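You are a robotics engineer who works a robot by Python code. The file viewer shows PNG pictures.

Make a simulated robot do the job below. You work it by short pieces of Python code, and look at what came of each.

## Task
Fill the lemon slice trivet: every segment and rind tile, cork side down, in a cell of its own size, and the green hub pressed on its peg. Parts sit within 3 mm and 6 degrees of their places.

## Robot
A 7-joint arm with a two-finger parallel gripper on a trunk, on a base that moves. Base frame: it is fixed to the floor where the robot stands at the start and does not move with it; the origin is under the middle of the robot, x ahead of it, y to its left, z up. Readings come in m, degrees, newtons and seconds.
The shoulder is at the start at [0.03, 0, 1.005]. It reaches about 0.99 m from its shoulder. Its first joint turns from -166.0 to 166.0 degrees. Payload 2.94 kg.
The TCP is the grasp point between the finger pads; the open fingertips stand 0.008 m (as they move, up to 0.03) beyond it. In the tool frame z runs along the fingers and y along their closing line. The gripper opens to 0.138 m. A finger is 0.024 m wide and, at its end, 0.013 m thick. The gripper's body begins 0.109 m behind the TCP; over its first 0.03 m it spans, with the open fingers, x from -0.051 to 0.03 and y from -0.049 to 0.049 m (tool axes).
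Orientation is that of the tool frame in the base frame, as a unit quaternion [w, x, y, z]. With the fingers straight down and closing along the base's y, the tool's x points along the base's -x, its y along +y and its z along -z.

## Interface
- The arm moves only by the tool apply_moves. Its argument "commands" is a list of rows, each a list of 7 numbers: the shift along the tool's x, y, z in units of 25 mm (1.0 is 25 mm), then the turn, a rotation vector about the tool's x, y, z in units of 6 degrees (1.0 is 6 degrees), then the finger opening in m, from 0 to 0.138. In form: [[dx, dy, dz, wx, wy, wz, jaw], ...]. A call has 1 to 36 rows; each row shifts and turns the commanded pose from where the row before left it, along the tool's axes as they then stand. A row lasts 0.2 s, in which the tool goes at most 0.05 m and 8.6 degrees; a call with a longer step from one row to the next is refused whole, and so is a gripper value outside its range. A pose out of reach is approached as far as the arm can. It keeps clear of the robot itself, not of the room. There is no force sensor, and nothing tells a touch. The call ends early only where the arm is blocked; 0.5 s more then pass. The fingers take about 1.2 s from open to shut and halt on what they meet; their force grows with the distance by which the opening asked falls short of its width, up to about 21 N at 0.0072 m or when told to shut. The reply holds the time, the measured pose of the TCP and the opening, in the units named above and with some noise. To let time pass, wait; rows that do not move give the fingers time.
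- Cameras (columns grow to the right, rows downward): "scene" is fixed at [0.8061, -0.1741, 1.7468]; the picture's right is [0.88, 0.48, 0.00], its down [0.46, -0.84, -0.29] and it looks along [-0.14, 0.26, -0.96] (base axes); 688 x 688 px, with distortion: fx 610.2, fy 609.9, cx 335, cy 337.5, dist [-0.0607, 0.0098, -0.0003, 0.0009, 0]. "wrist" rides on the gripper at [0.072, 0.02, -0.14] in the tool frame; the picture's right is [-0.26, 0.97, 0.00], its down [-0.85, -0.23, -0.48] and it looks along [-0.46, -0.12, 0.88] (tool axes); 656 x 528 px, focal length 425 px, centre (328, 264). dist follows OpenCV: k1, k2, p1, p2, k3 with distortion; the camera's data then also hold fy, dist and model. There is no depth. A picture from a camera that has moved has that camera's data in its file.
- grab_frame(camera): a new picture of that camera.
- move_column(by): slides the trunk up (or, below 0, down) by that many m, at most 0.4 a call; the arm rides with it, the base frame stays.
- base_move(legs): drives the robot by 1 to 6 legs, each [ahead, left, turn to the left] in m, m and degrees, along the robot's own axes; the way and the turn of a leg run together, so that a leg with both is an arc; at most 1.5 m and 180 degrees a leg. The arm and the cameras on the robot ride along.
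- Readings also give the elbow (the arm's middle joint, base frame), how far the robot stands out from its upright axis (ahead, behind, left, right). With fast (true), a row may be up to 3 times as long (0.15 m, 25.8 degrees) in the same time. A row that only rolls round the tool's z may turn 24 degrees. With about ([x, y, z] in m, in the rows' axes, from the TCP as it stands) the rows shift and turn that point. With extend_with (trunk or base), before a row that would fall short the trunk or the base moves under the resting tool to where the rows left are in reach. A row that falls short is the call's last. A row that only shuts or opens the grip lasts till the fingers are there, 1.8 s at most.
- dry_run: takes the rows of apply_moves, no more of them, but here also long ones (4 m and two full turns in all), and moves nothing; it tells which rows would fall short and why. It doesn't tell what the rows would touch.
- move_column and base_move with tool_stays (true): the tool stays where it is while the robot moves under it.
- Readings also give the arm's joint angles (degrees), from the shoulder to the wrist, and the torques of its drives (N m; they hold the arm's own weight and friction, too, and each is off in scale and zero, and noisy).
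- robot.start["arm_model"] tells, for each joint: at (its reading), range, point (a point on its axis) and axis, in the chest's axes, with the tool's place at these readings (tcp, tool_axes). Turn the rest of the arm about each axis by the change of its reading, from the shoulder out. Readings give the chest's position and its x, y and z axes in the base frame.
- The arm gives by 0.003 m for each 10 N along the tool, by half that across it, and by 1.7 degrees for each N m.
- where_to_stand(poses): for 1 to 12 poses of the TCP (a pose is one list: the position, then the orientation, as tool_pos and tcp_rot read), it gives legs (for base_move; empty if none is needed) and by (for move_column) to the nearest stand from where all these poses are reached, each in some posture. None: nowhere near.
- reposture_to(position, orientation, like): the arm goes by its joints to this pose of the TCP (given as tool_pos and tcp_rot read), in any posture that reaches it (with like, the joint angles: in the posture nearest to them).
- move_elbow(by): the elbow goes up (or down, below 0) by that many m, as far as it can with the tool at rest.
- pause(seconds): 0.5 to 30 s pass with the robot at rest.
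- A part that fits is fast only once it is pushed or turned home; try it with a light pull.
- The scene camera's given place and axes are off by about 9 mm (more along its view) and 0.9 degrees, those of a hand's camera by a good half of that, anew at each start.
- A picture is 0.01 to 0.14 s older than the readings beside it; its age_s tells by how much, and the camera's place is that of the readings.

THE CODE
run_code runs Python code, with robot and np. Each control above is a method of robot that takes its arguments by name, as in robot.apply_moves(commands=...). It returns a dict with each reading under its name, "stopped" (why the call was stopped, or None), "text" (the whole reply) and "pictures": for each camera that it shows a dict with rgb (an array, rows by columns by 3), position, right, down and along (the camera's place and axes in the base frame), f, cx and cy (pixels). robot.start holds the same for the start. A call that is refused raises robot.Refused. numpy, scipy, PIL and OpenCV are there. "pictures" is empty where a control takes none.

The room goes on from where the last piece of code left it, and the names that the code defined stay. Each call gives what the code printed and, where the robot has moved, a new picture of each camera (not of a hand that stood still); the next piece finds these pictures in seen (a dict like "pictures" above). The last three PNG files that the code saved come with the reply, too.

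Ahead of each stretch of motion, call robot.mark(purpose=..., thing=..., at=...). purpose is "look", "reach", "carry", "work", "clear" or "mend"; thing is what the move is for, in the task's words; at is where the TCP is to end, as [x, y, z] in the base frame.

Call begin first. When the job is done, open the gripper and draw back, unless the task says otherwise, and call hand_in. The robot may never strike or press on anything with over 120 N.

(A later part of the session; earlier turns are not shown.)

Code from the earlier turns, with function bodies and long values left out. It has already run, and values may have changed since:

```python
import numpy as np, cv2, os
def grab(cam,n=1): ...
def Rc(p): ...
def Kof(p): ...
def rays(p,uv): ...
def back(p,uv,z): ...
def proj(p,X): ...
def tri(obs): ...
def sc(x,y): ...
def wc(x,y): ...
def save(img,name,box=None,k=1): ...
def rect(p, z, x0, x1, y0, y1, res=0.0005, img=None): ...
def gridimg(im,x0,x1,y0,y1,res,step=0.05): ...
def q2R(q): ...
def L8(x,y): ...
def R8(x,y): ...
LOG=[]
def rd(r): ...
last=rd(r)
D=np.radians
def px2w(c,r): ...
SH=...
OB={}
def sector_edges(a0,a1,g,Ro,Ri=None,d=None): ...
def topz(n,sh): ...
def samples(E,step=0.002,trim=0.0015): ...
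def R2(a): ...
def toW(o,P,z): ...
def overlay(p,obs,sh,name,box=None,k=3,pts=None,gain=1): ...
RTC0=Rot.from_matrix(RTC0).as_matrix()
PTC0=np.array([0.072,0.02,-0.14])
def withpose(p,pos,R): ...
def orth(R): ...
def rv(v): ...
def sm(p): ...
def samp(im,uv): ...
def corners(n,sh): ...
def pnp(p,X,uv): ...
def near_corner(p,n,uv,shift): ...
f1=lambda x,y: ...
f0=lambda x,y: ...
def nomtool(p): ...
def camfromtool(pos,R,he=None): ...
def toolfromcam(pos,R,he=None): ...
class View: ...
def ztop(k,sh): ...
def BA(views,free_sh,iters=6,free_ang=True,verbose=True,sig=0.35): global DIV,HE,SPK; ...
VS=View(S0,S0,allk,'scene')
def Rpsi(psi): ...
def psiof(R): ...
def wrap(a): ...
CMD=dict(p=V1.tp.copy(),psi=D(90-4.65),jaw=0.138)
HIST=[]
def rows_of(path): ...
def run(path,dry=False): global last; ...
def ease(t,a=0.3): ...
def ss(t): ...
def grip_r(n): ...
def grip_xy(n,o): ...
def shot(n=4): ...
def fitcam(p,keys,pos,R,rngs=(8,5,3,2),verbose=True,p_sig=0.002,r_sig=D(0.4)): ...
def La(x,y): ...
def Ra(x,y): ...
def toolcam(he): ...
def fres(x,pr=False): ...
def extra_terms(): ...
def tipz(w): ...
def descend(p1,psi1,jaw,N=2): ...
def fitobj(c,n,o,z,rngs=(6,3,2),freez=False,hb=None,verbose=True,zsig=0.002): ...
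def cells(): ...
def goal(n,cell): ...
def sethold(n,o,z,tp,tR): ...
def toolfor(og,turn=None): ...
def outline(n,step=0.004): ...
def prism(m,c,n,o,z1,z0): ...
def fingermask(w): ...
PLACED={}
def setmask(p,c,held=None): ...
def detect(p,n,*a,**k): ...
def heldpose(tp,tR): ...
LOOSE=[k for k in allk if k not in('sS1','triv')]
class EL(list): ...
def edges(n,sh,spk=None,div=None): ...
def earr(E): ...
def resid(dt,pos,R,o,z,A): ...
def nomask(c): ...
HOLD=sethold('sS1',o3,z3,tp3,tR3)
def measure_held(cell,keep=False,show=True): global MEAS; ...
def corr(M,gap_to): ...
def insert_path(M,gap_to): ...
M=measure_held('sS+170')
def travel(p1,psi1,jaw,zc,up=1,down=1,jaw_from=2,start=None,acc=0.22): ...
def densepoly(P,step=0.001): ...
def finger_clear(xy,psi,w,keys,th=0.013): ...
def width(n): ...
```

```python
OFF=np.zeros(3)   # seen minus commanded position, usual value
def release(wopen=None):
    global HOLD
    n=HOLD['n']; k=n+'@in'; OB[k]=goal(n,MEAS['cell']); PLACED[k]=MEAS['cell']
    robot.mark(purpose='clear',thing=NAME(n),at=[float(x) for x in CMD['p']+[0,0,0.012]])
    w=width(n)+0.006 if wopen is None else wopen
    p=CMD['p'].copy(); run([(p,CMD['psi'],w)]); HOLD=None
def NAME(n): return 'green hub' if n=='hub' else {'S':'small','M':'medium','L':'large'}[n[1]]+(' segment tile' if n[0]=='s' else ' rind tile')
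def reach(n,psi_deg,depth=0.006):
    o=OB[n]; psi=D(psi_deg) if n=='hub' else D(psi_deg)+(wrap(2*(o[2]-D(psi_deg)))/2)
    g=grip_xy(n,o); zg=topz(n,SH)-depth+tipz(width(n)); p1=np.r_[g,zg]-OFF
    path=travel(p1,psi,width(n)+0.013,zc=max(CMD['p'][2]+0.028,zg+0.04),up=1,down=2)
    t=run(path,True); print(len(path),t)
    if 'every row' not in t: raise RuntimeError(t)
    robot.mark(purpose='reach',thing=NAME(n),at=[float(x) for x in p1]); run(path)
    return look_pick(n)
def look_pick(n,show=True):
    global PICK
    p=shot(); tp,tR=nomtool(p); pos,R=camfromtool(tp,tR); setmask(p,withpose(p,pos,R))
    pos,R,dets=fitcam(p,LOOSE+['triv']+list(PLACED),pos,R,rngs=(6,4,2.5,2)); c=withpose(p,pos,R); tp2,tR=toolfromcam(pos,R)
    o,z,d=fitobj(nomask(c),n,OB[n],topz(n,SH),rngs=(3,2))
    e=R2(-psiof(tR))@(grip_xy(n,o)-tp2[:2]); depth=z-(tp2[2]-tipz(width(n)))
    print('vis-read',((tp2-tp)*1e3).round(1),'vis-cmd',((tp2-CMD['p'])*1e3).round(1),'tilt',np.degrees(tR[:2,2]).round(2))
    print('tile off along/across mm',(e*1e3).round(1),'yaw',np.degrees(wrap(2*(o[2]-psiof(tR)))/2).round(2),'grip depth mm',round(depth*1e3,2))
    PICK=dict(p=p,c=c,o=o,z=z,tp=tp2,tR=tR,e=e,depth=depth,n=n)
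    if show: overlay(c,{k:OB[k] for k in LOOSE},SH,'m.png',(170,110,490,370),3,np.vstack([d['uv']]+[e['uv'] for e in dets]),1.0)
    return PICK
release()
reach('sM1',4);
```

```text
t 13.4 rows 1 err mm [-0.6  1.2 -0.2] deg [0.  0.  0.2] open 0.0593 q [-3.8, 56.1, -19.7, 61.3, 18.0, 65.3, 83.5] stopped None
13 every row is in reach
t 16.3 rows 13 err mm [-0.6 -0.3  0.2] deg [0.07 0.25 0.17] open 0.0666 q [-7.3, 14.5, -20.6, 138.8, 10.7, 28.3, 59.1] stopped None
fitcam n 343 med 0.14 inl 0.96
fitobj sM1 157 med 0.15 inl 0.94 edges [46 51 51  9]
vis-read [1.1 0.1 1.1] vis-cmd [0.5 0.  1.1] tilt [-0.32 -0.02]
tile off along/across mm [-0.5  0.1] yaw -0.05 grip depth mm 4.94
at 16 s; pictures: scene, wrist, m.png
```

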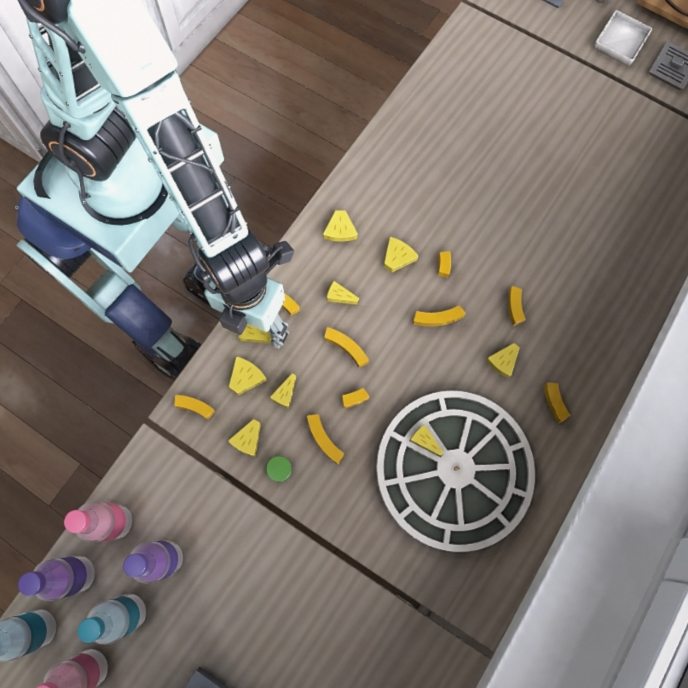

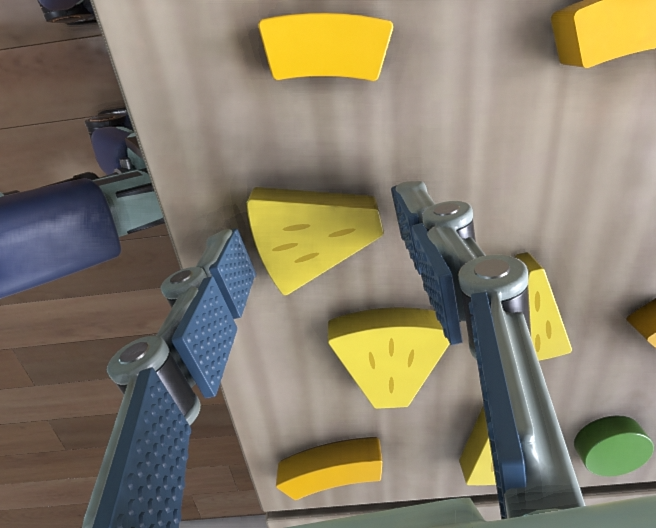

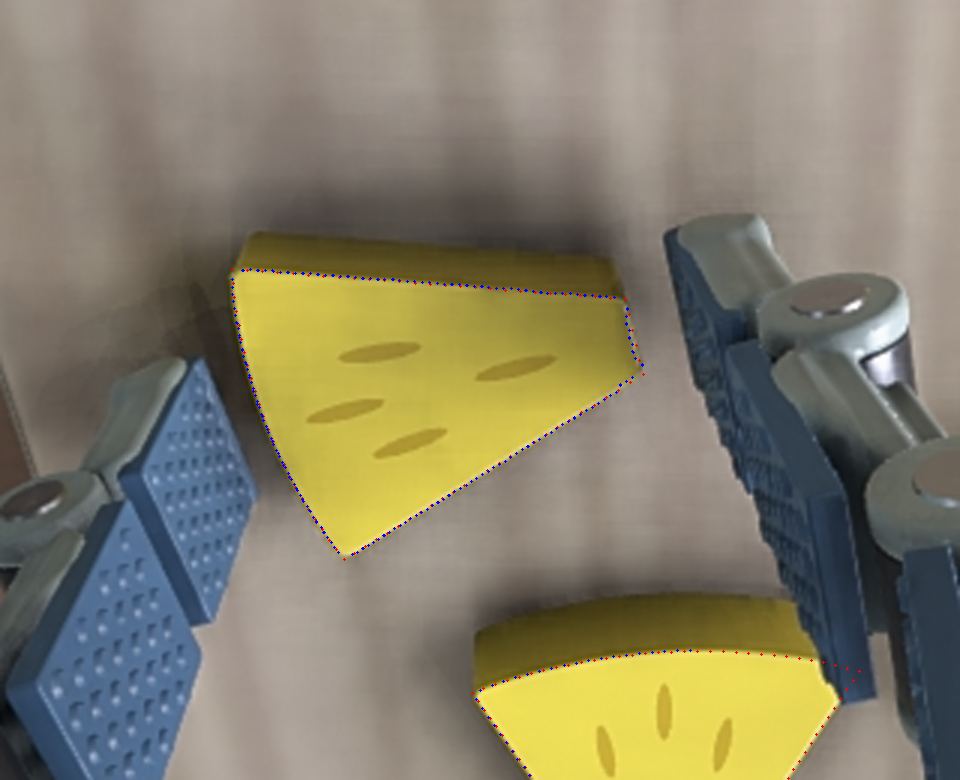

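```python
DATA=[]
def grasp(n,squeeze=0.0055,dz=0):
    global HOLD
    p=CMD['p']+[0,0,dz]; path=[(p,CMD['psi'],CMD['jaw'])] if dz else []
    run(path+[(p,CMD['psi'],width(n)-squeeze)]); LOOSE.remove(n)
    q=shot(); tp,tR=nomtool(q); pos,R=camfromtool(tp,tR); h=topz(n,SH)-SH['zt']
    setmask(q,withpose(q,pos,R),(n,OB[n],topz(n,SH),SH['zt']))
    if not dz: pos,R=PICK['c']['position'],Rc(PICK['c'])
    pos,R,dets=fitcam(q,LOOSE+['triv']+list(PLACED),pos,R,rngs=(5,3,2)); c=withpose(q,pos,R); tp,tR=toolfromcam(pos,R)
    o,z,d=fitobj(nomask(c),n,OB[n],topz(n,SH),rngs=(5,3,2)); HOLD=sethold(n,o,z,tp,tR); HOLD['img']=q
    HOLD['depth']=tipz(last['opening'])-HOLD['dz']
    print('held: off',((R2(-psiof(tR))@(grip_xy(n,o)-tp[:2]))*1e3).round(2),'yaw',np.degrees(wrap(2*HOLD['dth'])/2).round(2),'depth',round(HOLD['depth']*1e3,2),'opening',last['opening'])
    assert abs(last['opening']-width(n))<0.003
def carry(cell,gap=0.007,turn=None):
    n=HOLD['n']; xy,psi=toolfor(goal(n,cell),turn); h=topz(n,SH)-SH['zt']
    p1=np.r_[xy,SH['zt']+SH['ht']+gap+h+HOLD['dz']]-OFF
    path=travel(p1,psi,CMD['jaw'],zc=p1[2]+0.028,up=1,down=1)
    t=run(path,True); print(len(path),'psi',np.degrees(psi).round(1),t)
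    if 'every row' not in t: raise RuntimeError(t)
    robot.mark(purpose='carry',thing=NAME(n),at=[float(x) for x in p1-[0,0,gap+0.008]]); run(path)
    return measure_held(cell)
def margin(M):
    n=HOLD['n']; Q=toW(M['o'],densepoly(outline(n),0.002),0)[:,:2]-OB['triv'][:2]; a=cells()[M['cell']]; Q=Q@R2(a); r=np.hypot(*Q.T)
    al=D({'sS':15,'sM':20,'sL':25,'rS':14,'rM':20,'rL':26}[n[:2]]); sd=lambda s_:(Q[:,0]*np.sin(al)-s_*Q[:,1]*np.cos(al)-SH['cg']).min()
    m=[SH['cRo']-r.max(),Q[:,0].min()-SH['cd']] if n[0]=='s' else [SH['kRo']-r.max(),r.min()-SH['kRi']]
    m=np.array(m+[sd(1),sd(-1)])*1e3; print('clearance out/in/ccw/cw mm',m.round(2)); return m.min()
_mh=measure_held
def measure_held(cell,**k):
    M=_mh(cell,**k); DATA.append((dict(CMD),M['tp'].copy(),M['tR'].copy(),last['joint angles'],last['joint torques']))
    if HOLD['n']!='hub': M['margin']=margin(M)
    return M
grasp('sM1'); M=carry('sM+200')
```

```text
t 17.1 rows 1 err mm [-0.6 -0.2  0.6] deg [0.16 0.17 0.17] open 0.0539 q [-7.3, 14.5, -20.6, 138.8, 10.7, 28.3, 59.1] stopped None
fitcam n 261 med 0.14 inl 0.98
fitobj sM1 125 med 0.13 inl 0.97 edges [23 51 51]
held: off [ 0.07 -0.  ] yaw -0.1 depth 5.71 opening 0.0539
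12 psi 20.9 every row is in reach
t 19.9 rows 12 err mm [-0.   1.   0.5] deg [0.16 0.03 0.03] open 0.0539 q [2.3, 56.2, -14.2, 56.9, 12.8, 68.3, 49.3] stopped None
fitcam n 877 med 0.08 inl 0.97
fitobj sM1 117 med 0.15 inl 0.85 edges [20 50 47]
vis-read [-0.6  0.7 -0.2] vis-cmd [-0.3  1.1  0.8] tilt [-0.03  0.07] slip [ 0.01 -0.18] -0.21
TO GO mm [ 0.29 -0.95] deg 0.18 bottom over rim mm 7.84
clearance out/in/ccw/cw mm [1.   1.07 1.96 0.08]
at 20 s; pictures: scene, wrist, m.png
```

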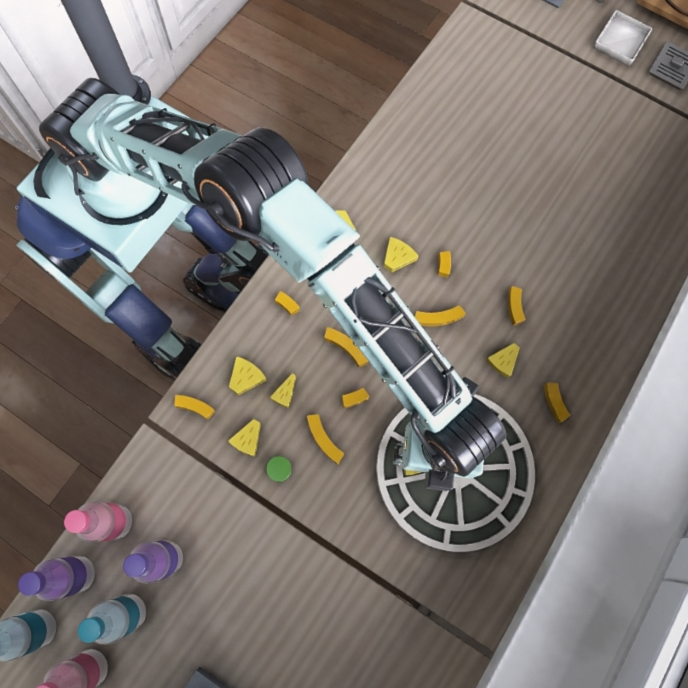

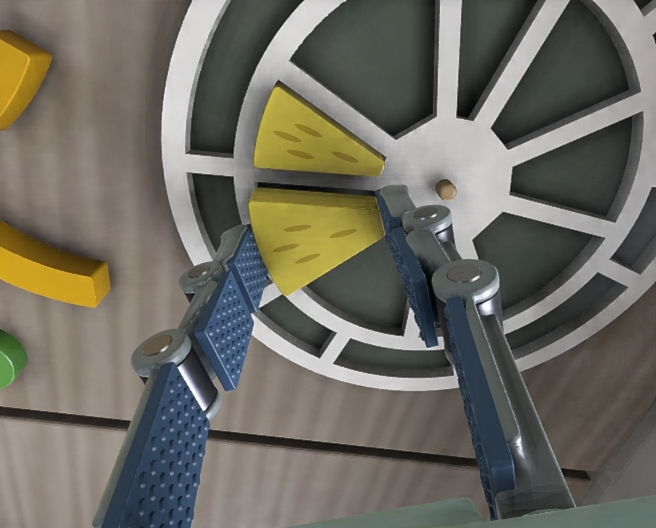

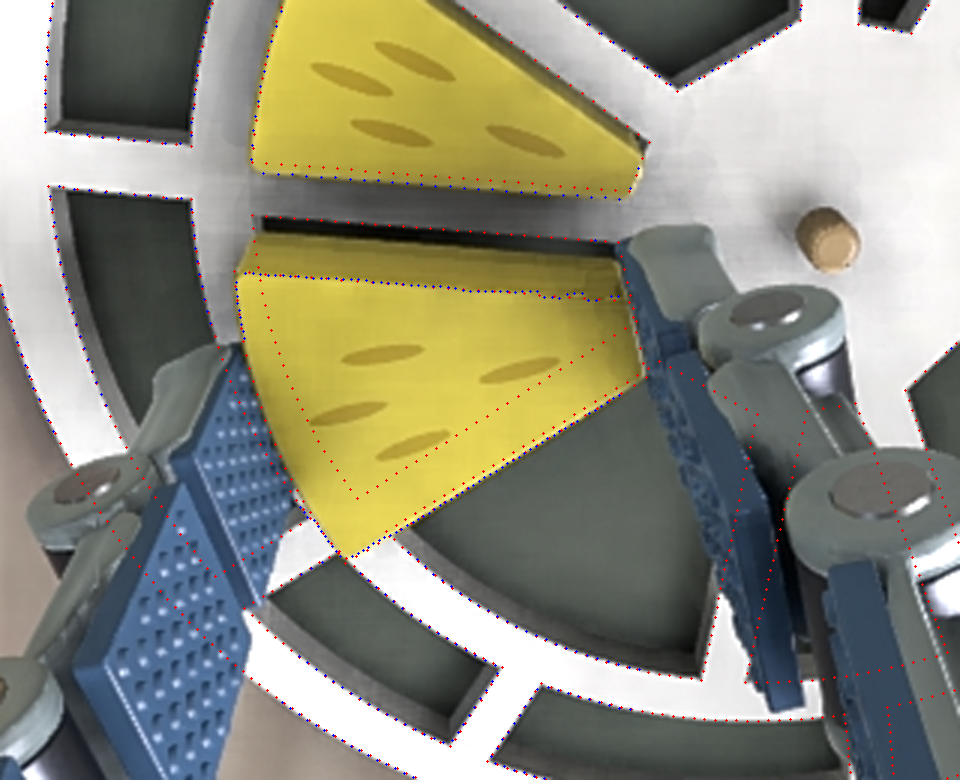

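```python
def lower(M,gap=0.0015,gain=1.0,extra=0.0004):
    d=M['dxy']; nd=np.linalg.norm(d); d=d*gain+(d/nd*extra if nd>0.0004 else 0)
    p1=CMD['p']+np.r_[d,gap-M['gap']]; run(descend(p1,CMD['psi']+M['da'],CMD['jaw'],2)); return measure_held(M['cell'])
M=lower(M)
```

```text
t 20.7 rows 2 err mm [-0.9  0.2  0.9] deg [ 0.22  0.12 -0.15] open 0.0539 q [2.4, 56.7, -14.1, 57.1, 12.9, 67.6, 49.2] stopped None
fitcam n 818 med 0.09 inl 0.98
fitobj sM1 78 med 0.2 inl 0.85 edges [21 51  6]
vis-read [-0.2  0.8 -0.2] vis-cmd [-0.9  1.1  0.5] tilt [-0.03  0.09] slip [ 0.01 -0.17] -0.27
TO GO mm [0.46 0.31] deg 0.24 bottom over rim mm 1.17
clearance out/in/ccw/cw mm [0.55 1.67 1.1  1.32]
at 21 s; pictures: scene, wrist, m.png
```

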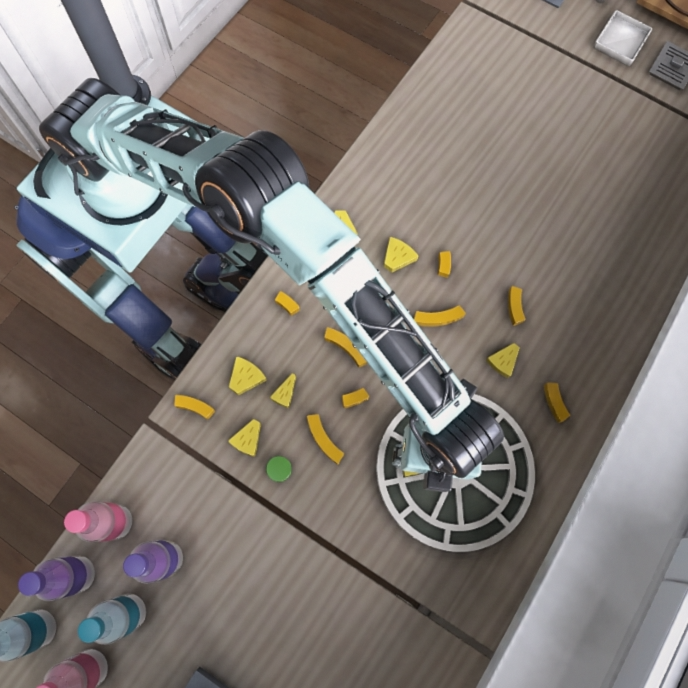

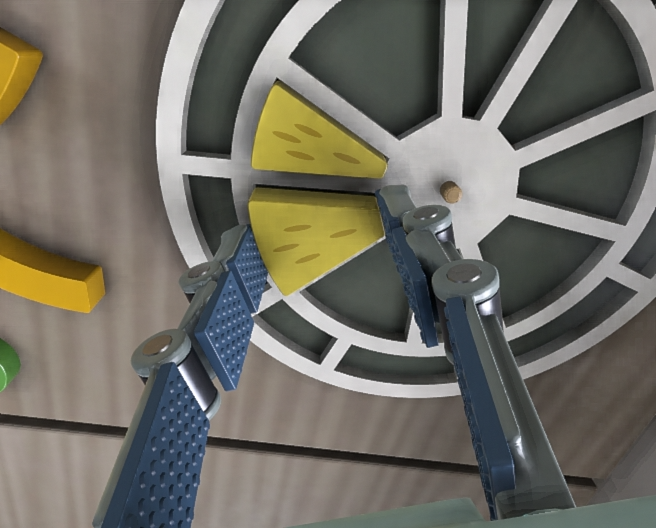

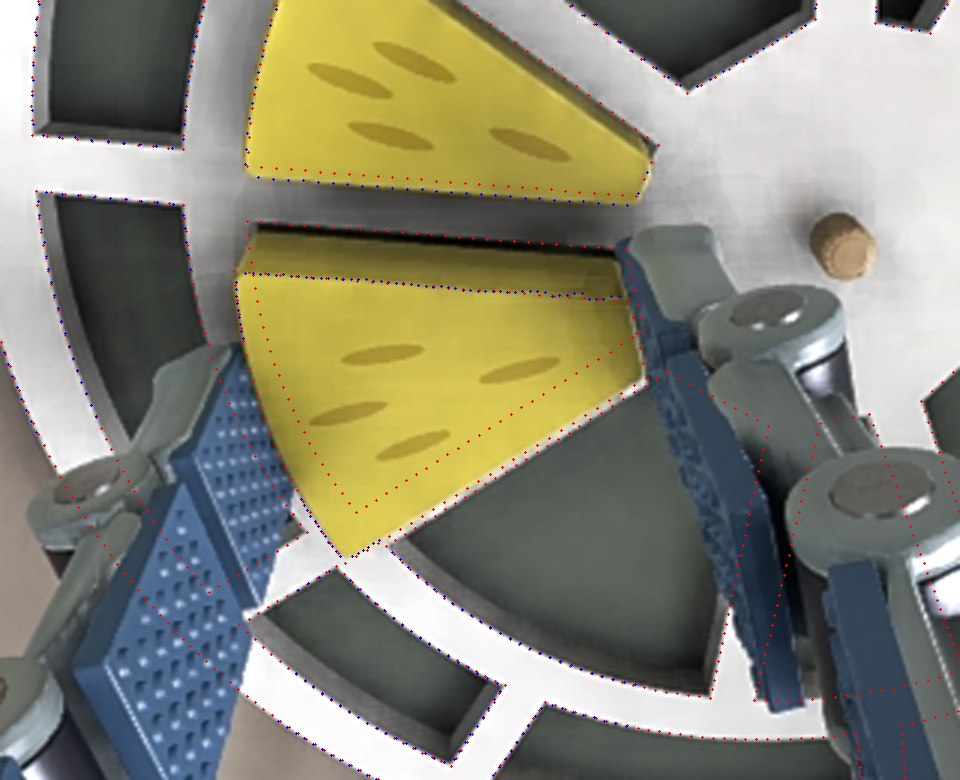

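```python
def insert(M,gap_to=-0.0082,bias=(0.0003,0)):
    M2=dict(M,dxy=M['dxy']*np.array([1,0.6])+np.array(bias)); run(insert_path(M2,gap_to)); return measure_held(M['cell'])
def seated(M,lim=-0.0055):
    oh,_=heldpose(M['tp'],M['tR']); n=HOLD['n']
    return M['gap']<lim and np.linalg.norm(grip_xy(n,M['o'])-grip_xy(n,oh))<0.0008 and np.linalg.norm(M['dxy'])<0.002
M=insert(M)
if seated(M):
    OFF=np.array([-0.0002,0.0005,0.0005]); release(); reach('sL3',83)
```

```text
t 21.8 rows 4 err mm [0.1 0.2 3.1] deg [0.13 0.19 0.12] open 0.0539 q [2.5, 57.6, -13.9, 56.6, 12.8, 67.2, 48.8] stopped None
fitcam n 789 med 0.08 inl 0.98
fitobj sM1 123 med 0.17 inl 0.9 edges [21 51 51]
vis-read [-0.5  1.2 -0.5] vis-cmd [-0.6  0.7  2.2] tilt [-0.11  0.04] slip [-0.36  0.05] -0.01
TO GO mm [-0.2   0.33] deg -0.53 bottom over rim mm -6.51
clearance out/in/ccw/cw mm [1.19 1.04 0.47 1.25]
t 22.4 rows 1 err mm [-1.8 -0.9  0.3] deg [0.13 0.19 0.12] open 0.0592 q [2.5, 57.7, -13.9, 56.8, 12.8, 67.0, 48.7] stopped None
13 every row is in reach
t 25.5 rows 13 err mm [1.3 1.9 0.3] deg [ 0.11 -0.01 -0.25] open 0.0663 q [19.3, 19.1, -4.1, 129.9, 2.8, 31.3, -22.6] stopped None
fitcam n 270 med 0.15 inl 1.0
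fitobj sL3 152 med 0.13 inl 1.0 edges [37 50 50 15]
vis-read [ 0.7  0.5 -0.2] vis-cmd [ 1.5  1.9 -0. ] tilt [-0.17  0.18]
tile off along/across mm [-1.6  1.4] yaw 0.22 grip depth mm 6.52
at 25 s; pictures: scene, wrist, m.png
```

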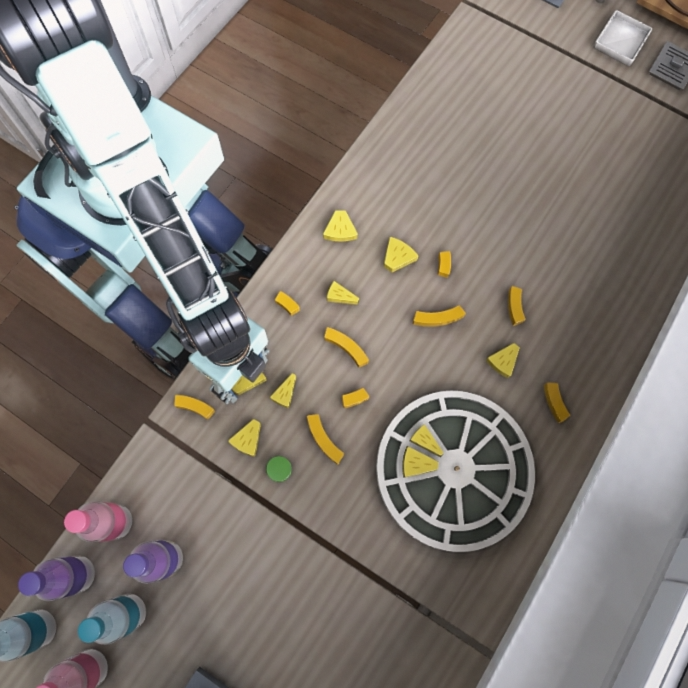

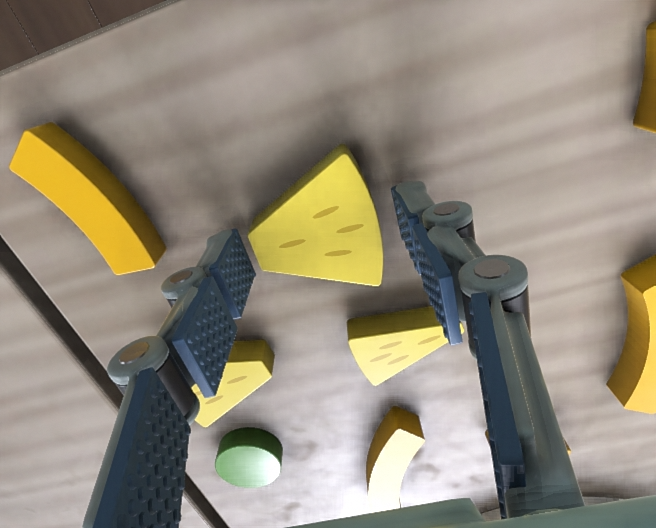

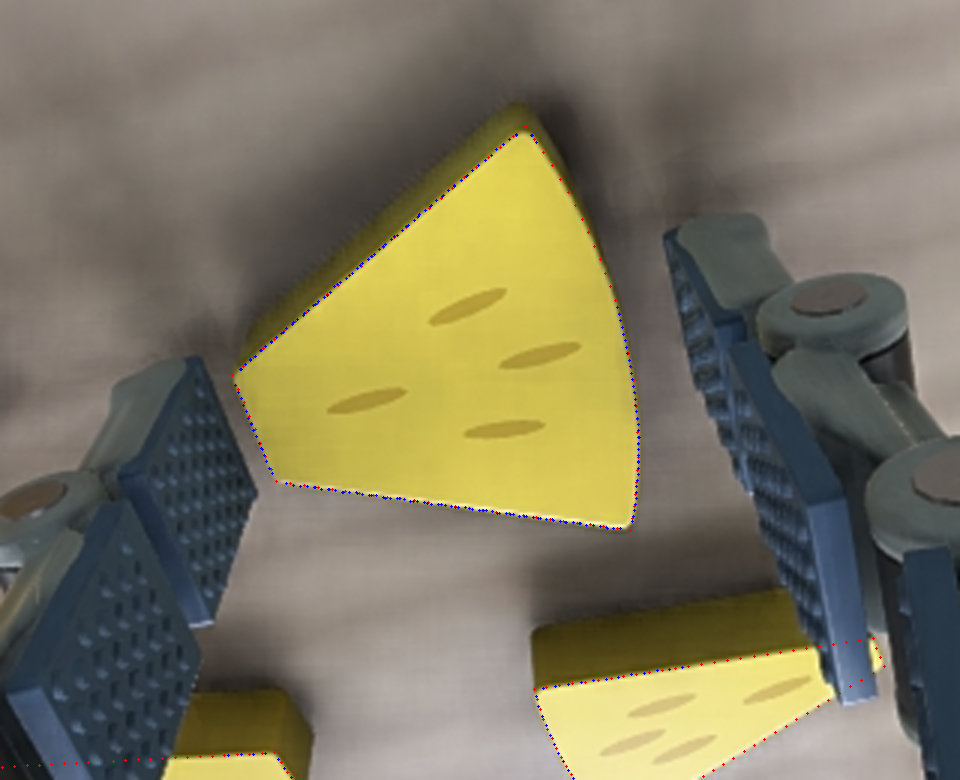

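```python
c=nomask(MEAS['c']); k='sS1@in'
o,z,d=fitobj(c,'sS1',OB[k],ztop(k,SH),freez=True,zsig=0.02,hb=0.008)
print('top over rim',(z-SH['zt']-SH['ht'])*1e3,(grip_xy('sS1',o)-grip_xy('sS1',OB[k]))*1e3,np.degrees(o[2]-OB[k][2]))
overlay(c,{'sS1':np.r_[o,z],'triv':OB['triv']},SH,'a.png',(230,60,420,310),5,d['uv'],1.3)
o,z,d=fitobj(c,'sM1',MEAS['o'],MEAS['z'],freez=True,zsig=0.02,hb=0.008); print('held top over rim',(z-SH['zt']-SH['ht'])*1e3,(MEAS['z']-SH['zt']-SH['ht'])*1e3)
for l in LOG[-8:]: print(l['t'],l['tool_pos'],l['joint torques'],l['opening'])
# scene camera parallax check
Sx=grab('scene',6); cs=withpose(Sx,VS.pos,VS.R)
for k in PLACED:
    n=k.split('@')[0]; o,z,d=fitobj(cs,n,OB[k],ztop(k,SH),hb=0.008,rngs=(2,1.5)); print(k,(grip_xy(n,o)-grip_xy(n,OB[k]))*1e3,np.degrees(o[2]-OB[k][2]))
o,z,d=fitobj(cs,'triv',OB['triv'],topz('triv',SH),rngs=(2,1.5)); print((o-OB['triv'])*1e3)
```

```text
fitobj sS1 86 med 0.08 inl 0.98 edges [31  0 51  4]
top over rim 9.483273437248505 [-0.20573948  0.29544696] 0.08731569894082304
fitobj sM1 123 med 0.15 inl 0.95 edges [21 51 51]
held top over rim 8.719920440095816 9.55218616476958
13.4 [0.8936, 0.0141, 0.7906] [-1.59, -22.18, -2.03, -6.49, 0.1, 0.19, 0.16] 0.0593
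16.3 [0.5569, 0.045, 0.7802] [-1.82, -10.1, 0.09, -3.71, -0.01, 0.24, 0.17] 0.0666
17.1 [0.5569, 0.0451, 0.7806] [-1.73, -9.5, -0.44, -3.79, 0.01, 0.17, 0.12] 0.0539
19.9 [0.8953, -0.0186, 0.806] [-1.91, -22.52, -0.96, -6.89, 0.02, 0.23, 0.1] 0.0539
20.7 [0.8948, -0.0207, 0.8] [-2.38, -23.55, -0.93, -6.44, -0.04, 0.2, 0.2] 0.0539
21.8 [0.8966, -0.0205, 0.7929] [-2.11, -21.04, -1.29, -5.21, 0.01, -0.05, 0.12] 0.0539
22.4 [0.8947, -0.0216, 0.7901] [-2.11, -23.64, -0.31, -6.4, 0.1, 0.16, 0.18] 0.0592
25.5 [0.5794, -0.0325, 0.7798] [-2.73, -11.16, -0.01, -4.02, -0.03, 0.06, 0.21] 0.0663
fitobj sS1 85 med 0.12 inl 0.98 edges [30 51  0  4]
sS1@in [0.22604731 0.24201979] -0.13795117152551373
fitobj sM1 111 med 0.11 inl 0.97 edges [ 0 51 51  9]
sM1@in [ 0.40091222 -0.38248283] 0.5751566306335335
fitobj triv 3387 med 0.08 inl 0.97 edges [576  64  52  52  17  34  53  53   5  64  52  52  17  49  53  53  11  49
  53  53  11  34  53  53   5  64  52  52  17  20  17  39   5  49   5  33
  11  46  36  18  18  70  56  18  18  94  75  18  18  46  36  18  18  70
  56  18  18  46  36  18  18  94  75  18  18  94  75  18  18  70  56  18
  18]
[ 0.01307807 -0.0124526   0.00307337]
at 25 s; pictures: a.png
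```

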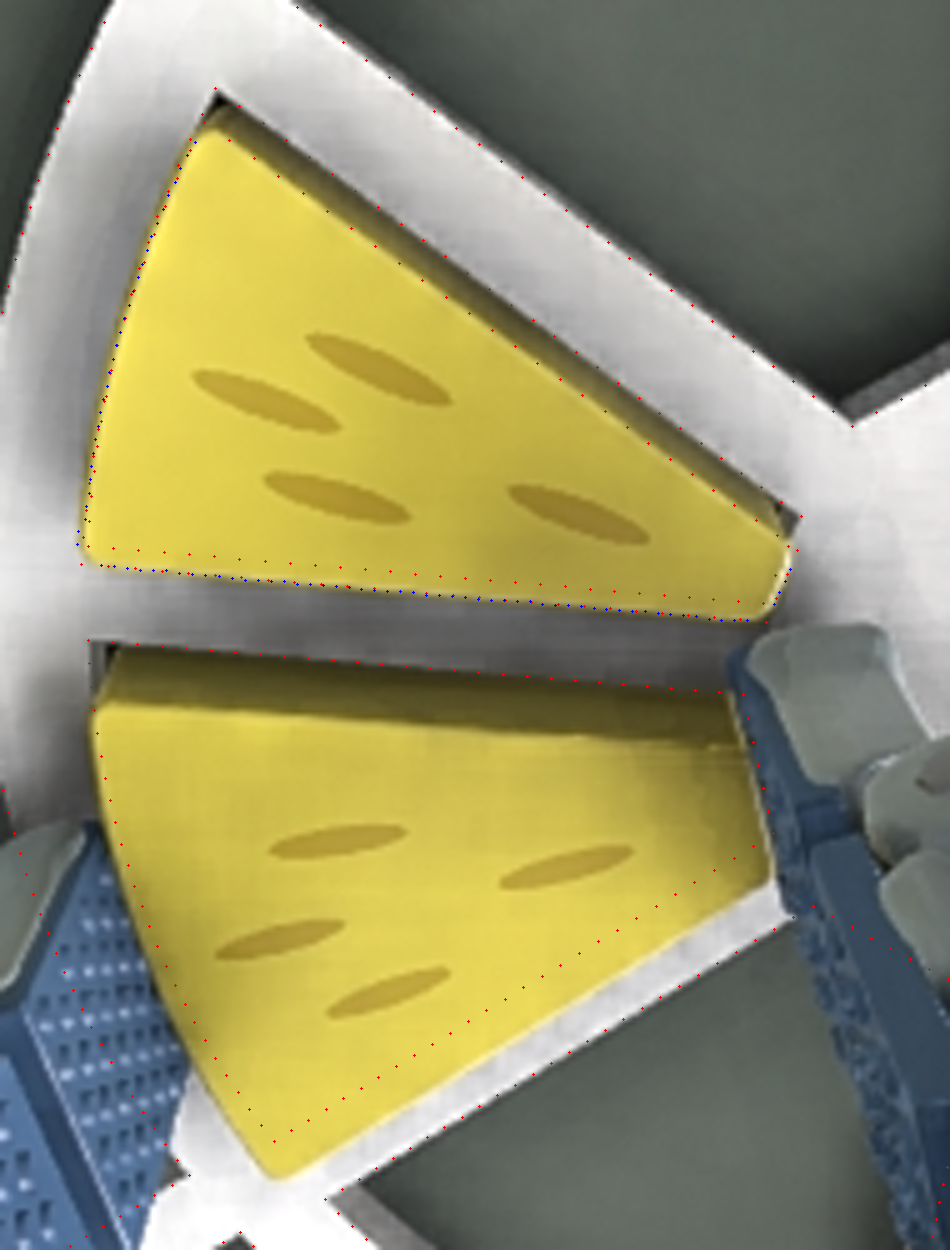

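```python
SH['hf']=SH['ht']+0.0095-SH['hs']
def place_seg(cell):
    M=carry(cell); M=lower(M,gap=0.002,extra=0.0002); return M
grasp('sL3'); M=place_seg('sL+130')
```

```text
t 26.2 rows 1 err mm [1.4 1.9 0.2] deg [ 0.11 -0.01 -0.25] open 0.054 q [19.3, 19.1, -4.2, 129.9, 2.8, 31.2, -22.6] stopped None
fitcam n 165 med 0.15 inl 1.0
fitobj sL3 122 med 0.12 inl 0.99 edges [22 50 50]
held: off [0.12 1.22] yaw -0.16 depth 6.37 opening 0.054
12 psi 126.0 every row is in reach
t 29.1 rows 12 err mm [-1.4 -0.1 -0.7] deg [-0.04  0.11  0.11] open 0.054 q [6.0, 57.6, 7.1, 53.6, -6.5, 69.1, -40.7] stopped None
fitcam n 917 med 0.1 inl 0.93
fitobj sL3 115 med 0.23 inl 0.77 edges [18 49 48]
vis-read [-0.5  1.  -0.7] vis-cmd [-1.6 -0.2 -1.1] tilt [-0.03  0.07] slip [ 0.06 -0.36] -0.04
TO GO mm [1.38 1.  ] deg -0.17 bottom over rim mm 5.41
clearance out/in/ccw/cw mm [ 0.61  1.13 -0.47  2.64]
t 30.0 rows 2 err mm [-1.1 -0.1 -0.1] deg [-0.04  0.11  0.28] open 0.054 q [5.7, 58.4, 7.1, 52.7, -6.5, 69.3, -40.4] stopped None
fitcam n 951 med 0.1 inl 0.9
fitobj sL3 115 med 0.24 inl 0.77 edges [18 49 48]
vis-read [-0.   1.5 -0.8] vis-cmd [-0.2  1.2 -0.5] tilt [0.01 0.03] slip [ 0.06 -0.37] -0.0
TO GO mm [-1.59 -1.5 ] deg -0.16 bottom over rim mm 2.62
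clearance out/in/ccw/cw mm [ 0.05  1.41  3.16 -0.74]
at 30 s; pictures: scene, wrist, m.png
```

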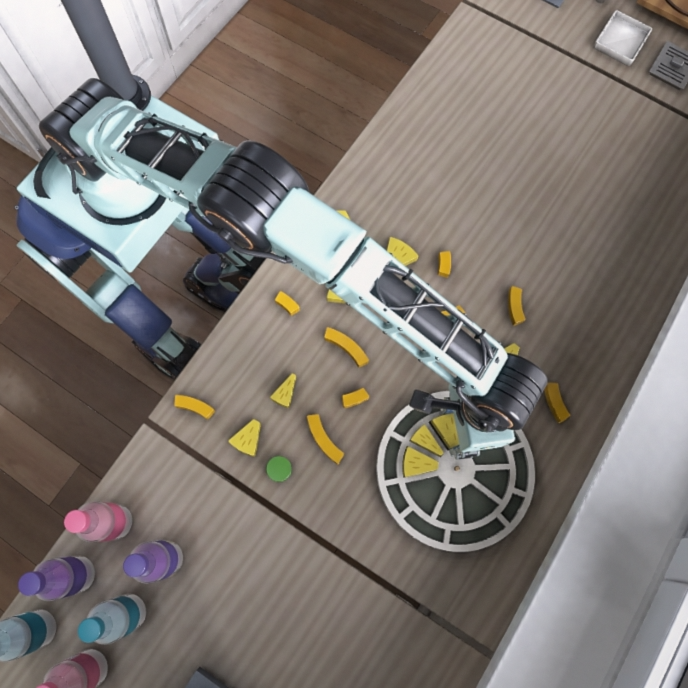

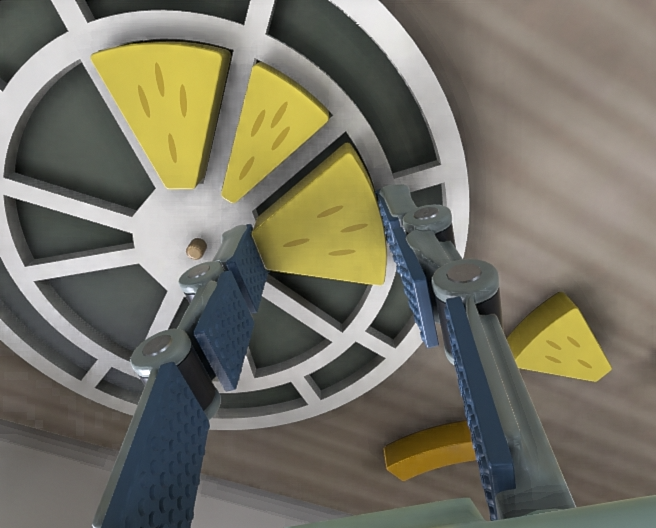

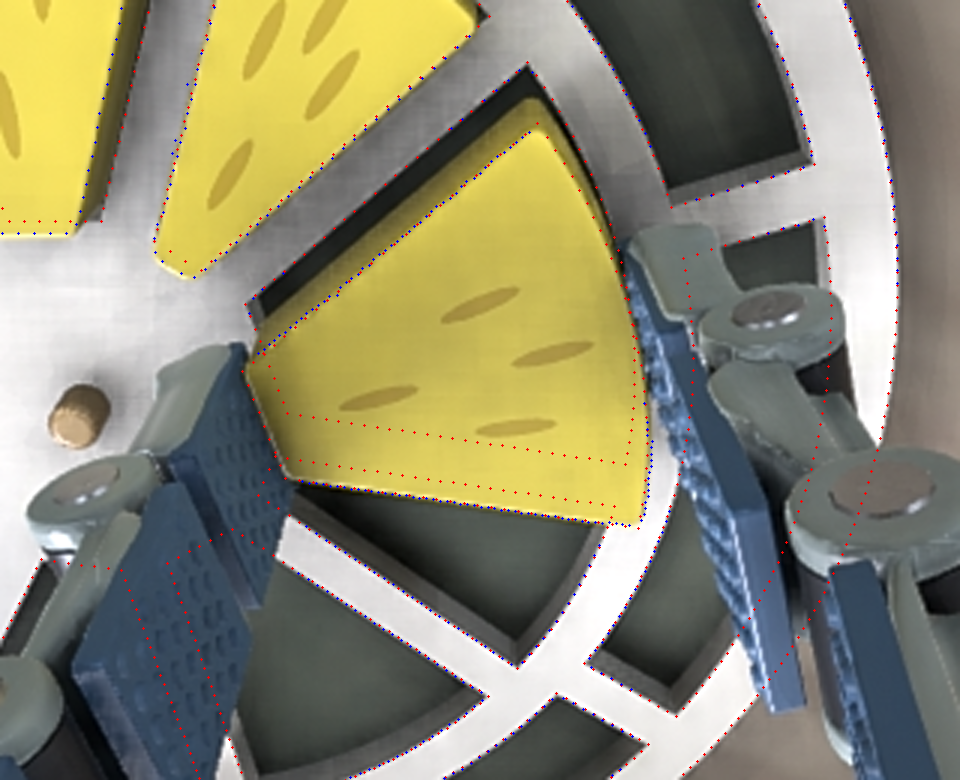

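```python
r=robot.pause(seconds=0.6); last=rd(r); print(last['t'],last['tool_pos'],last['chest position'],last['robot x, y, heading'],last['joint angles'])
M=measure_held('sL+130',show=False)
for l in LOG: print(l['t'],l['chest position'],l['robot x, y, heading'],l['trunk travel left (down, up)'],np.array(l['chest axes'])[2])
```

```text
30.6 [0.9173, 0.049, 0.8008] [0.2306, 0.1361, 1.0051] [0.2317, 0.1389, -4.6] [5.7, 58.4, 7.1, 52.7, -6.5, 69.3, -40.4]
fitcam n 963 med 0.11 inl 0.9
fitobj sL3 116 med 0.23 inl 0.77 edges [19 49 48]
vis-read [-0.1  1.5 -0.7] vis-cmd [-0.3  1.2 -0.5] tilt [0.02 0.05] slip [ 0.07 -0.39] -0.04
TO GO mm [-1.47 -1.43] deg -0.12 bottom over rim mm 2.63
clearance out/in/ccw/cw mm [ 0.11  1.43  3.06 -0.59]
2.1 [0.2297, 0.135, 1.0034] [0.2305, 0.1364, -4.5] [-0.225, 0.229] [0. 0. 1.]
3.9 [0.2301, 0.1353, 1.0034] [0.2317, 0.1389, -4.6] [-0.225, 0.229] [-1.e-04  0.e+00  1.e+00]
6.0 [0.2302, 0.1353, 1.0034] [0.2317, 0.1389, -4.6] [-0.225, 0.229] [0. 0. 1.]
10.8 [0.2302, 0.1353, 1.0034] [0.2317, 0.1389, -4.6] [-0.225, 0.229] [0. 0. 1.]
11.7 [0.2302, 0.1353, 1.0034] [0.2317, 0.1389, -4.6] [-0.225, 0.229] [0. 0. 1.]
12.8 [0.2298, 0.1354, 1.0035] [0.2317, 0.1389, -4.6] [-0.225, 0.229] [-5.e-04  1.e-04  1.e+00]
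13.4 [0.2302, 0.1353, 1.0033] [0.2317, 0.1389, -4.6] [-0.225, 0.229] [-1.e-04  0.e+00  1.e+00]
16.3 [0.2308, 0.1361, 1.0051] [0.2317, 0.1389, -4.6] [-0.225, 0.229] [2.e-04 0.e+00 1.e+00]
17.1 [0.2306, 0.1361, 1.0051] [0.2317, 0.1389, -4.6] [-0.225, 0.229] [0. 0. 1.]
19.9 [0.2306, 0.1361, 1.0051] [0.2317, 0.1389, -4.6] [-0.225, 0.229] [0. 0. 1.]
20.7 [0.2307, 0.1361, 1.0051] [0.2317, 0.1389, -4.6] [-0.225, 0.229] [1.e-04 0.e+00 1.e+00]
21.8 [0.2303, 0.1362, 1.0052] [0.2317, 0.1389, -4.6] [-0.225, 0.229] [-4.e-04  1.e-04  1.e+00]
22.4 [0.2306, 0.1361, 1.005] [0.2317, 0.1389, -4.6] [-0.225, 0.229] [-1.e-04  0.e+00  1.e+00]
25.5 [0.2305, 0.1361, 1.0051] [0.2317, 0.1389, -4.6] [-0.225, 0.229] [-1.e-04  0.e+00  1.e+00]
26.2 [0.2306, 0.1361, 1.0051] [0.2317, 0.1389, -4.6] [-0.225, 0.229] [0. 0. 1.]
29.1 [0.2306, 0.1361, 1.0051] [0.2317, 0.1389, -4.6] [-0.225, 0.229] [0. 0. 1.]
30.0 [0.2306, 0.1361, 1.0051] [0.2317, 0.1389, -4.6] [-0.225, 0.229] [0. 0. 1.]
at 31 s; pictures: scene, wrist
```

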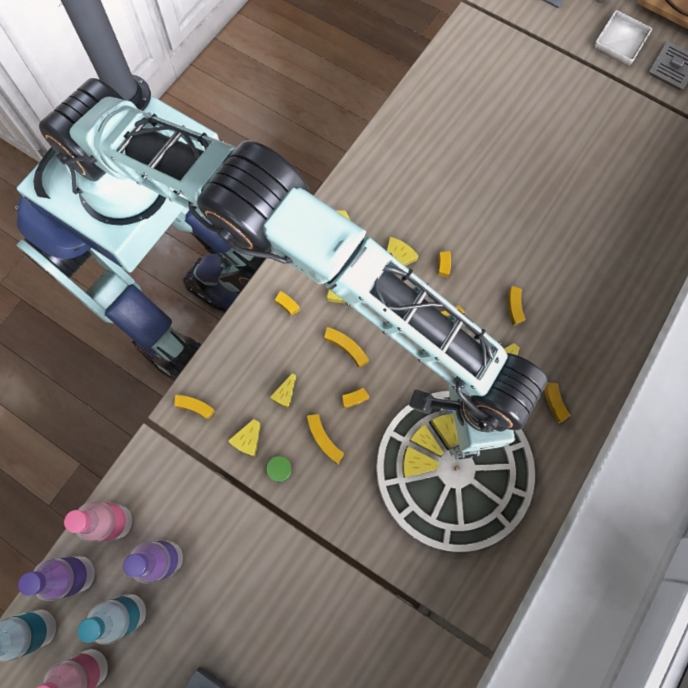

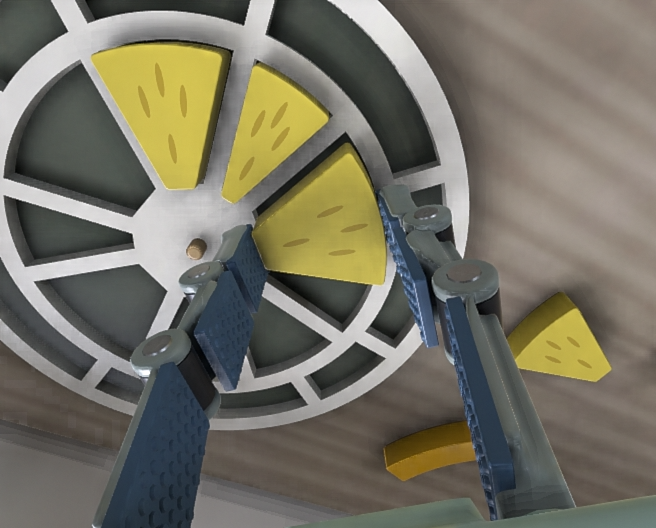

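```python
for l,h in zip(LOG[1:],HIST): print(l['t'],(h[2]*1e3).round(1),h[3].round(2),np.round(np.degrees(h[1]),1))
for cm,tp_,tR_,q,tq in DATA: print(((tp_-cm['p'])*1e3).round(2),np.degrees(wrap(psiof(tR_)-cm['psi'])).round(2),np.degrees(tR_[:2,2]).round(2),q,tq)
p=M['p']; R=orth(Rc(p))@RTC0.T; print(p['position']-R@PTC0,last['tool_pos'],CMD,p['age_s'])
print(seen['wrist']['position'],p['position'])
```

```text
3.9 [-0.1  2.4 -1.2] [0.34 0.04 0.15] 102.5
6.0 [0.5 1.3 0.1] [0.22 0.14 0.04] 102.5
10.8 [-1.6 -0.2  0.5] [ 0.11  0.23 -0.07] -13.4
11.7 [-0.2 -0.6 -0.1] [ 0.02  0.16 -0.17] -13.7
12.8 [-1.2  0.2  2.5] [ 0.09  0.07 -0.31] -13.6
13.4 [-0.6  1.2 -0.2] [0.  0.  0.2] -13.6
16.3 [-0.6 -0.3  0.2] [0.07 0.25 0.17] 3.9
17.1 [-0.6 -0.2  0.6] [0.16 0.17 0.17] 3.9
19.9 [-0.   1.   0.5] [0.16 0.03 0.03] 20.9
20.7 [-0.9  0.2  0.9] [ 0.22  0.12 -0.15] 21.1
21.8 [0.1 0.2 3.1] [0.13 0.19 0.12] 21.3
22.4 [-1.8 -0.9  0.3] [0.13 0.19 0.12] 21.3
25.5 [1.3 1.9 0.3] [ 0.11 -0.01 -0.25] 82.6
26.2 [1.4 1.9 0.2] [ 0.11 -0.01 -0.25] 82.6
29.1 [-1.4 -0.1 -0.7] [-0.04  0.11  0.11] 126.0
30.0 [-1.1 -0.1 -0.1] [-0.04  0.11  0.28] 125.8
[-0.29  1.1   0.84] 0.03 [-0.03  0.07] [2.3, 56.2, -14.2, 56.9, 12.8, 68.3, 49.3] [-1.91, -22.52, -0.96, -6.89, 0.02, 0.23, 0.1]
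[-0.87  1.15  0.5 ] -0.15 [-0.03  0.09] [2.4, 56.7, -14.1, 57.1, 12.9, 67.6, 49.2] [-2.38, -23.55, -0.93, -6.44, -0.04, 0.2, 0.2]
[-0.56  0.74  2.19] 0.12 [-0.11  0.04] [2.5, 57.6, -13.9, 56.6, 12.8, 67.2, 48.8] [-2.11, -21.04, -1.29, -5.21, 0.01, -0.05, 0.12]
[-1.62 -0.16 -1.09] 0.21 [-0.03  0.07] [6.0, 57.6, 7.1, 53.6, -6.5, 69.1, -40.7] [-1.38, -24.02, 1.1, -6.4, 0.02, 0.18, 0.21]
[-0.21  1.25 -0.47] 0.33 [0.01 0.03] [5.7, 58.4, 7.1, 52.7, -6.5, 69.3, -40.4] [-1.34, -23.86, 1.58, -6.69, 0.0, 0.15, 0.23]
[-0.35  1.18 -0.46] 0.32 [0.02 0.05] [5.7, 58.4, 7.1, 52.7, -6.5, 69.3, -40.4] [-2.19, -23.11, 0.98, -7.04, 0.01, 0.23, 0.18]
[0.9190997  0.04858949 0.80160087] [0.9173, 0.049, 0.8008] {'p': array([0.91840516, 0.04912704, 0.80090761]), 'psi': np.float64(2.1961253265258387), 'jaw': np.float64(0.047951108962541435)} 0.117
[0.8492 0.0227 0.9417] [0.8492 0.0227 0.9417]
at 31 s; pictures: none, as the robot has not moved
```

```python
M=lower(M,gap=0.0016,extra=0)
```

```text
t 31.4 rows 2 err mm [-0.1  0.4  1. ] deg [-0.11 -0.04 -0.08] open 0.054 q [5.9, 58.1, 7.0, 53.3, -6.4, 69.0, -40.1] stopped None
fitcam n 933 med 0.11 inl 0.92
fitobj sL3 116 med 0.22 inl 0.82 edges [19 49 48]
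vis-read [-0.3  1.  -0.2] vis-cmd [-0.3  0.8  0.3] tilt [0.01 0.08] slip [ 0.06 -0.38] -0.1
TO GO mm [-0.03  0.4 ] deg 0.45 bottom over rim mm 2.36
clearance out/in/ccw/cw mm [1.26 0.75 0.67 0.95]
at 31 s; pictures: scene, wrist, m.png
```

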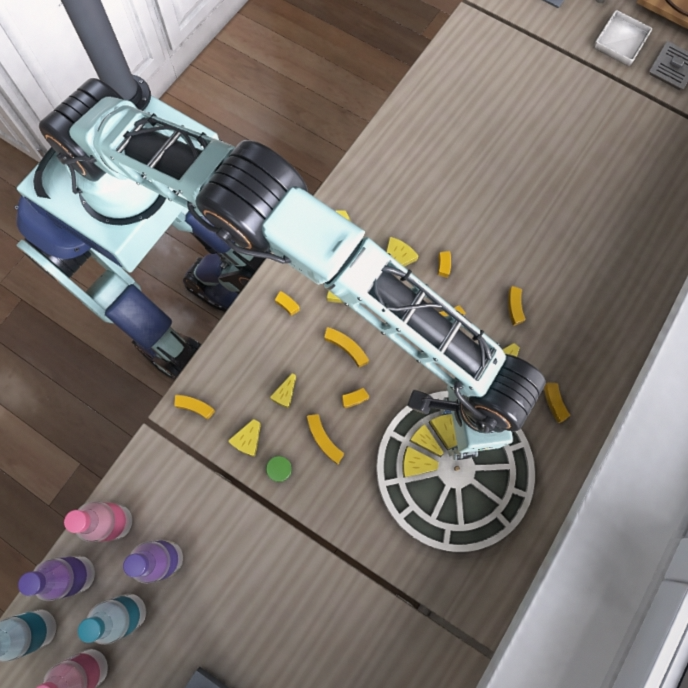

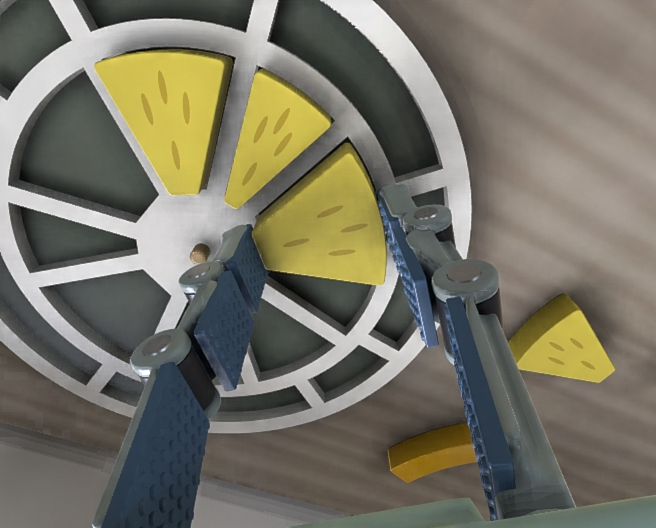

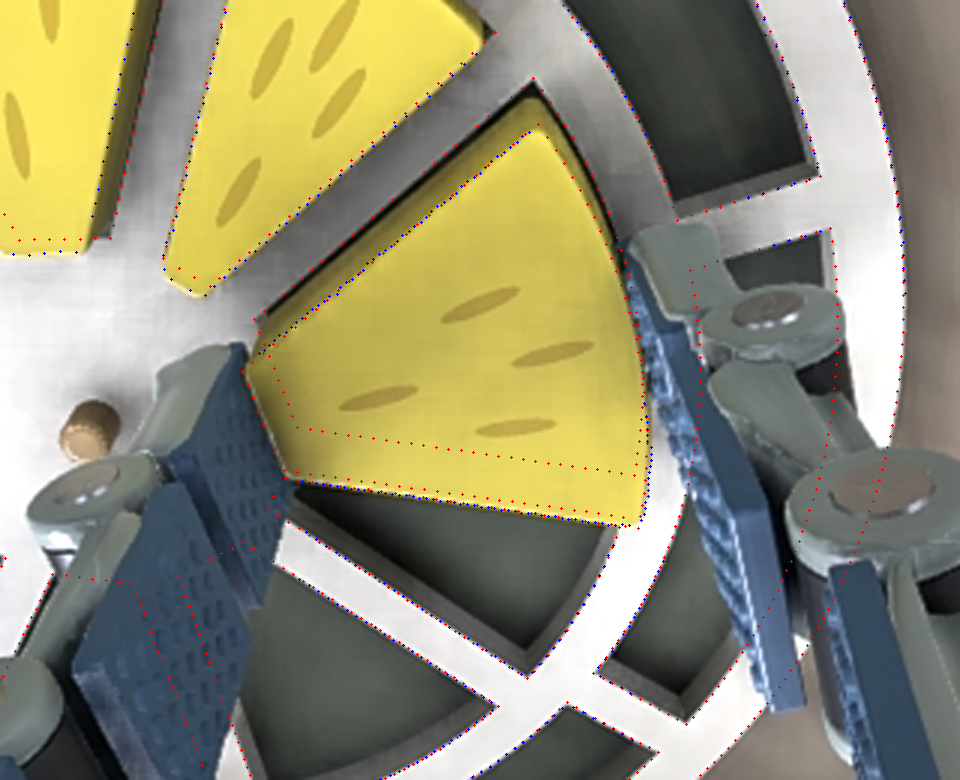

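```python
def insert(M,gap_to=-0.0070,bias=(0.0002,0)):
    M2=dict(M,dxy=M['dxy']*0.6+np.array(bias),da=0.6*M['da']); run(insert_path(M2,gap_to)); return measure_held(M['cell'])
def release(wopen=None):
    global HOLD
    n=HOLD['n']; k=n+'@in'; OB[k]=MEAS['o'].copy(); PLACED[k]=MEAS['cell']
    robot.mark(purpose='clear',thing=NAME(n),at=[float(x) for x in CMD['p']+[0,0,0.012]])
    w=width(n)+0.006 if wopen is None else wopen
    p=CMD['p'].copy(); run([(p,CMD['psi'],w)]); HOLD=None
for k,dd,da in(('sS1@in',(0.0002,0.0002),-0.1),('sM1@in',(0.0003,-0.0004),0.55)):
    n=k[:3]; g=grip_xy(n,OB[k])+dd; a=OB[k][2]+D(da); OB[k]=np.r_[g-grip_r(n)*np.array([np.cos(a),np.sin(a)]),a]
M=insert(M)
if seated(M):
    OFF=np.array([0.0002,0.0011,0.0003]); release(); reach('sL1',119)
```

```text
t 32.4 rows 4 err mm [ 0.3 -1.1 -0.4] deg [0.   0.   0.13] open 0.054 q [5.9, 58.8, 7.1, 53.5, -6.5, 68.2, -40.5] stopped None
fitcam n 908 med 0.11 inl 0.96
fitobj sL3 119 med 0.16 inl 0.92 edges [20 50 49]
vis-read [-0.8  1.3  1.4] vis-cmd [-0.2  0.5  2.1] tilt [-0.04  0.03] slip [-0.34 -0.33] -0.19
TO GO mm [0.11 0.36] deg 0.05 bottom over rim mm -5.16
clearance out/in/ccw/cw mm [1.27 0.92 0.77 1.31]
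at 32 s; pictures: scene, wrist, m.png
```

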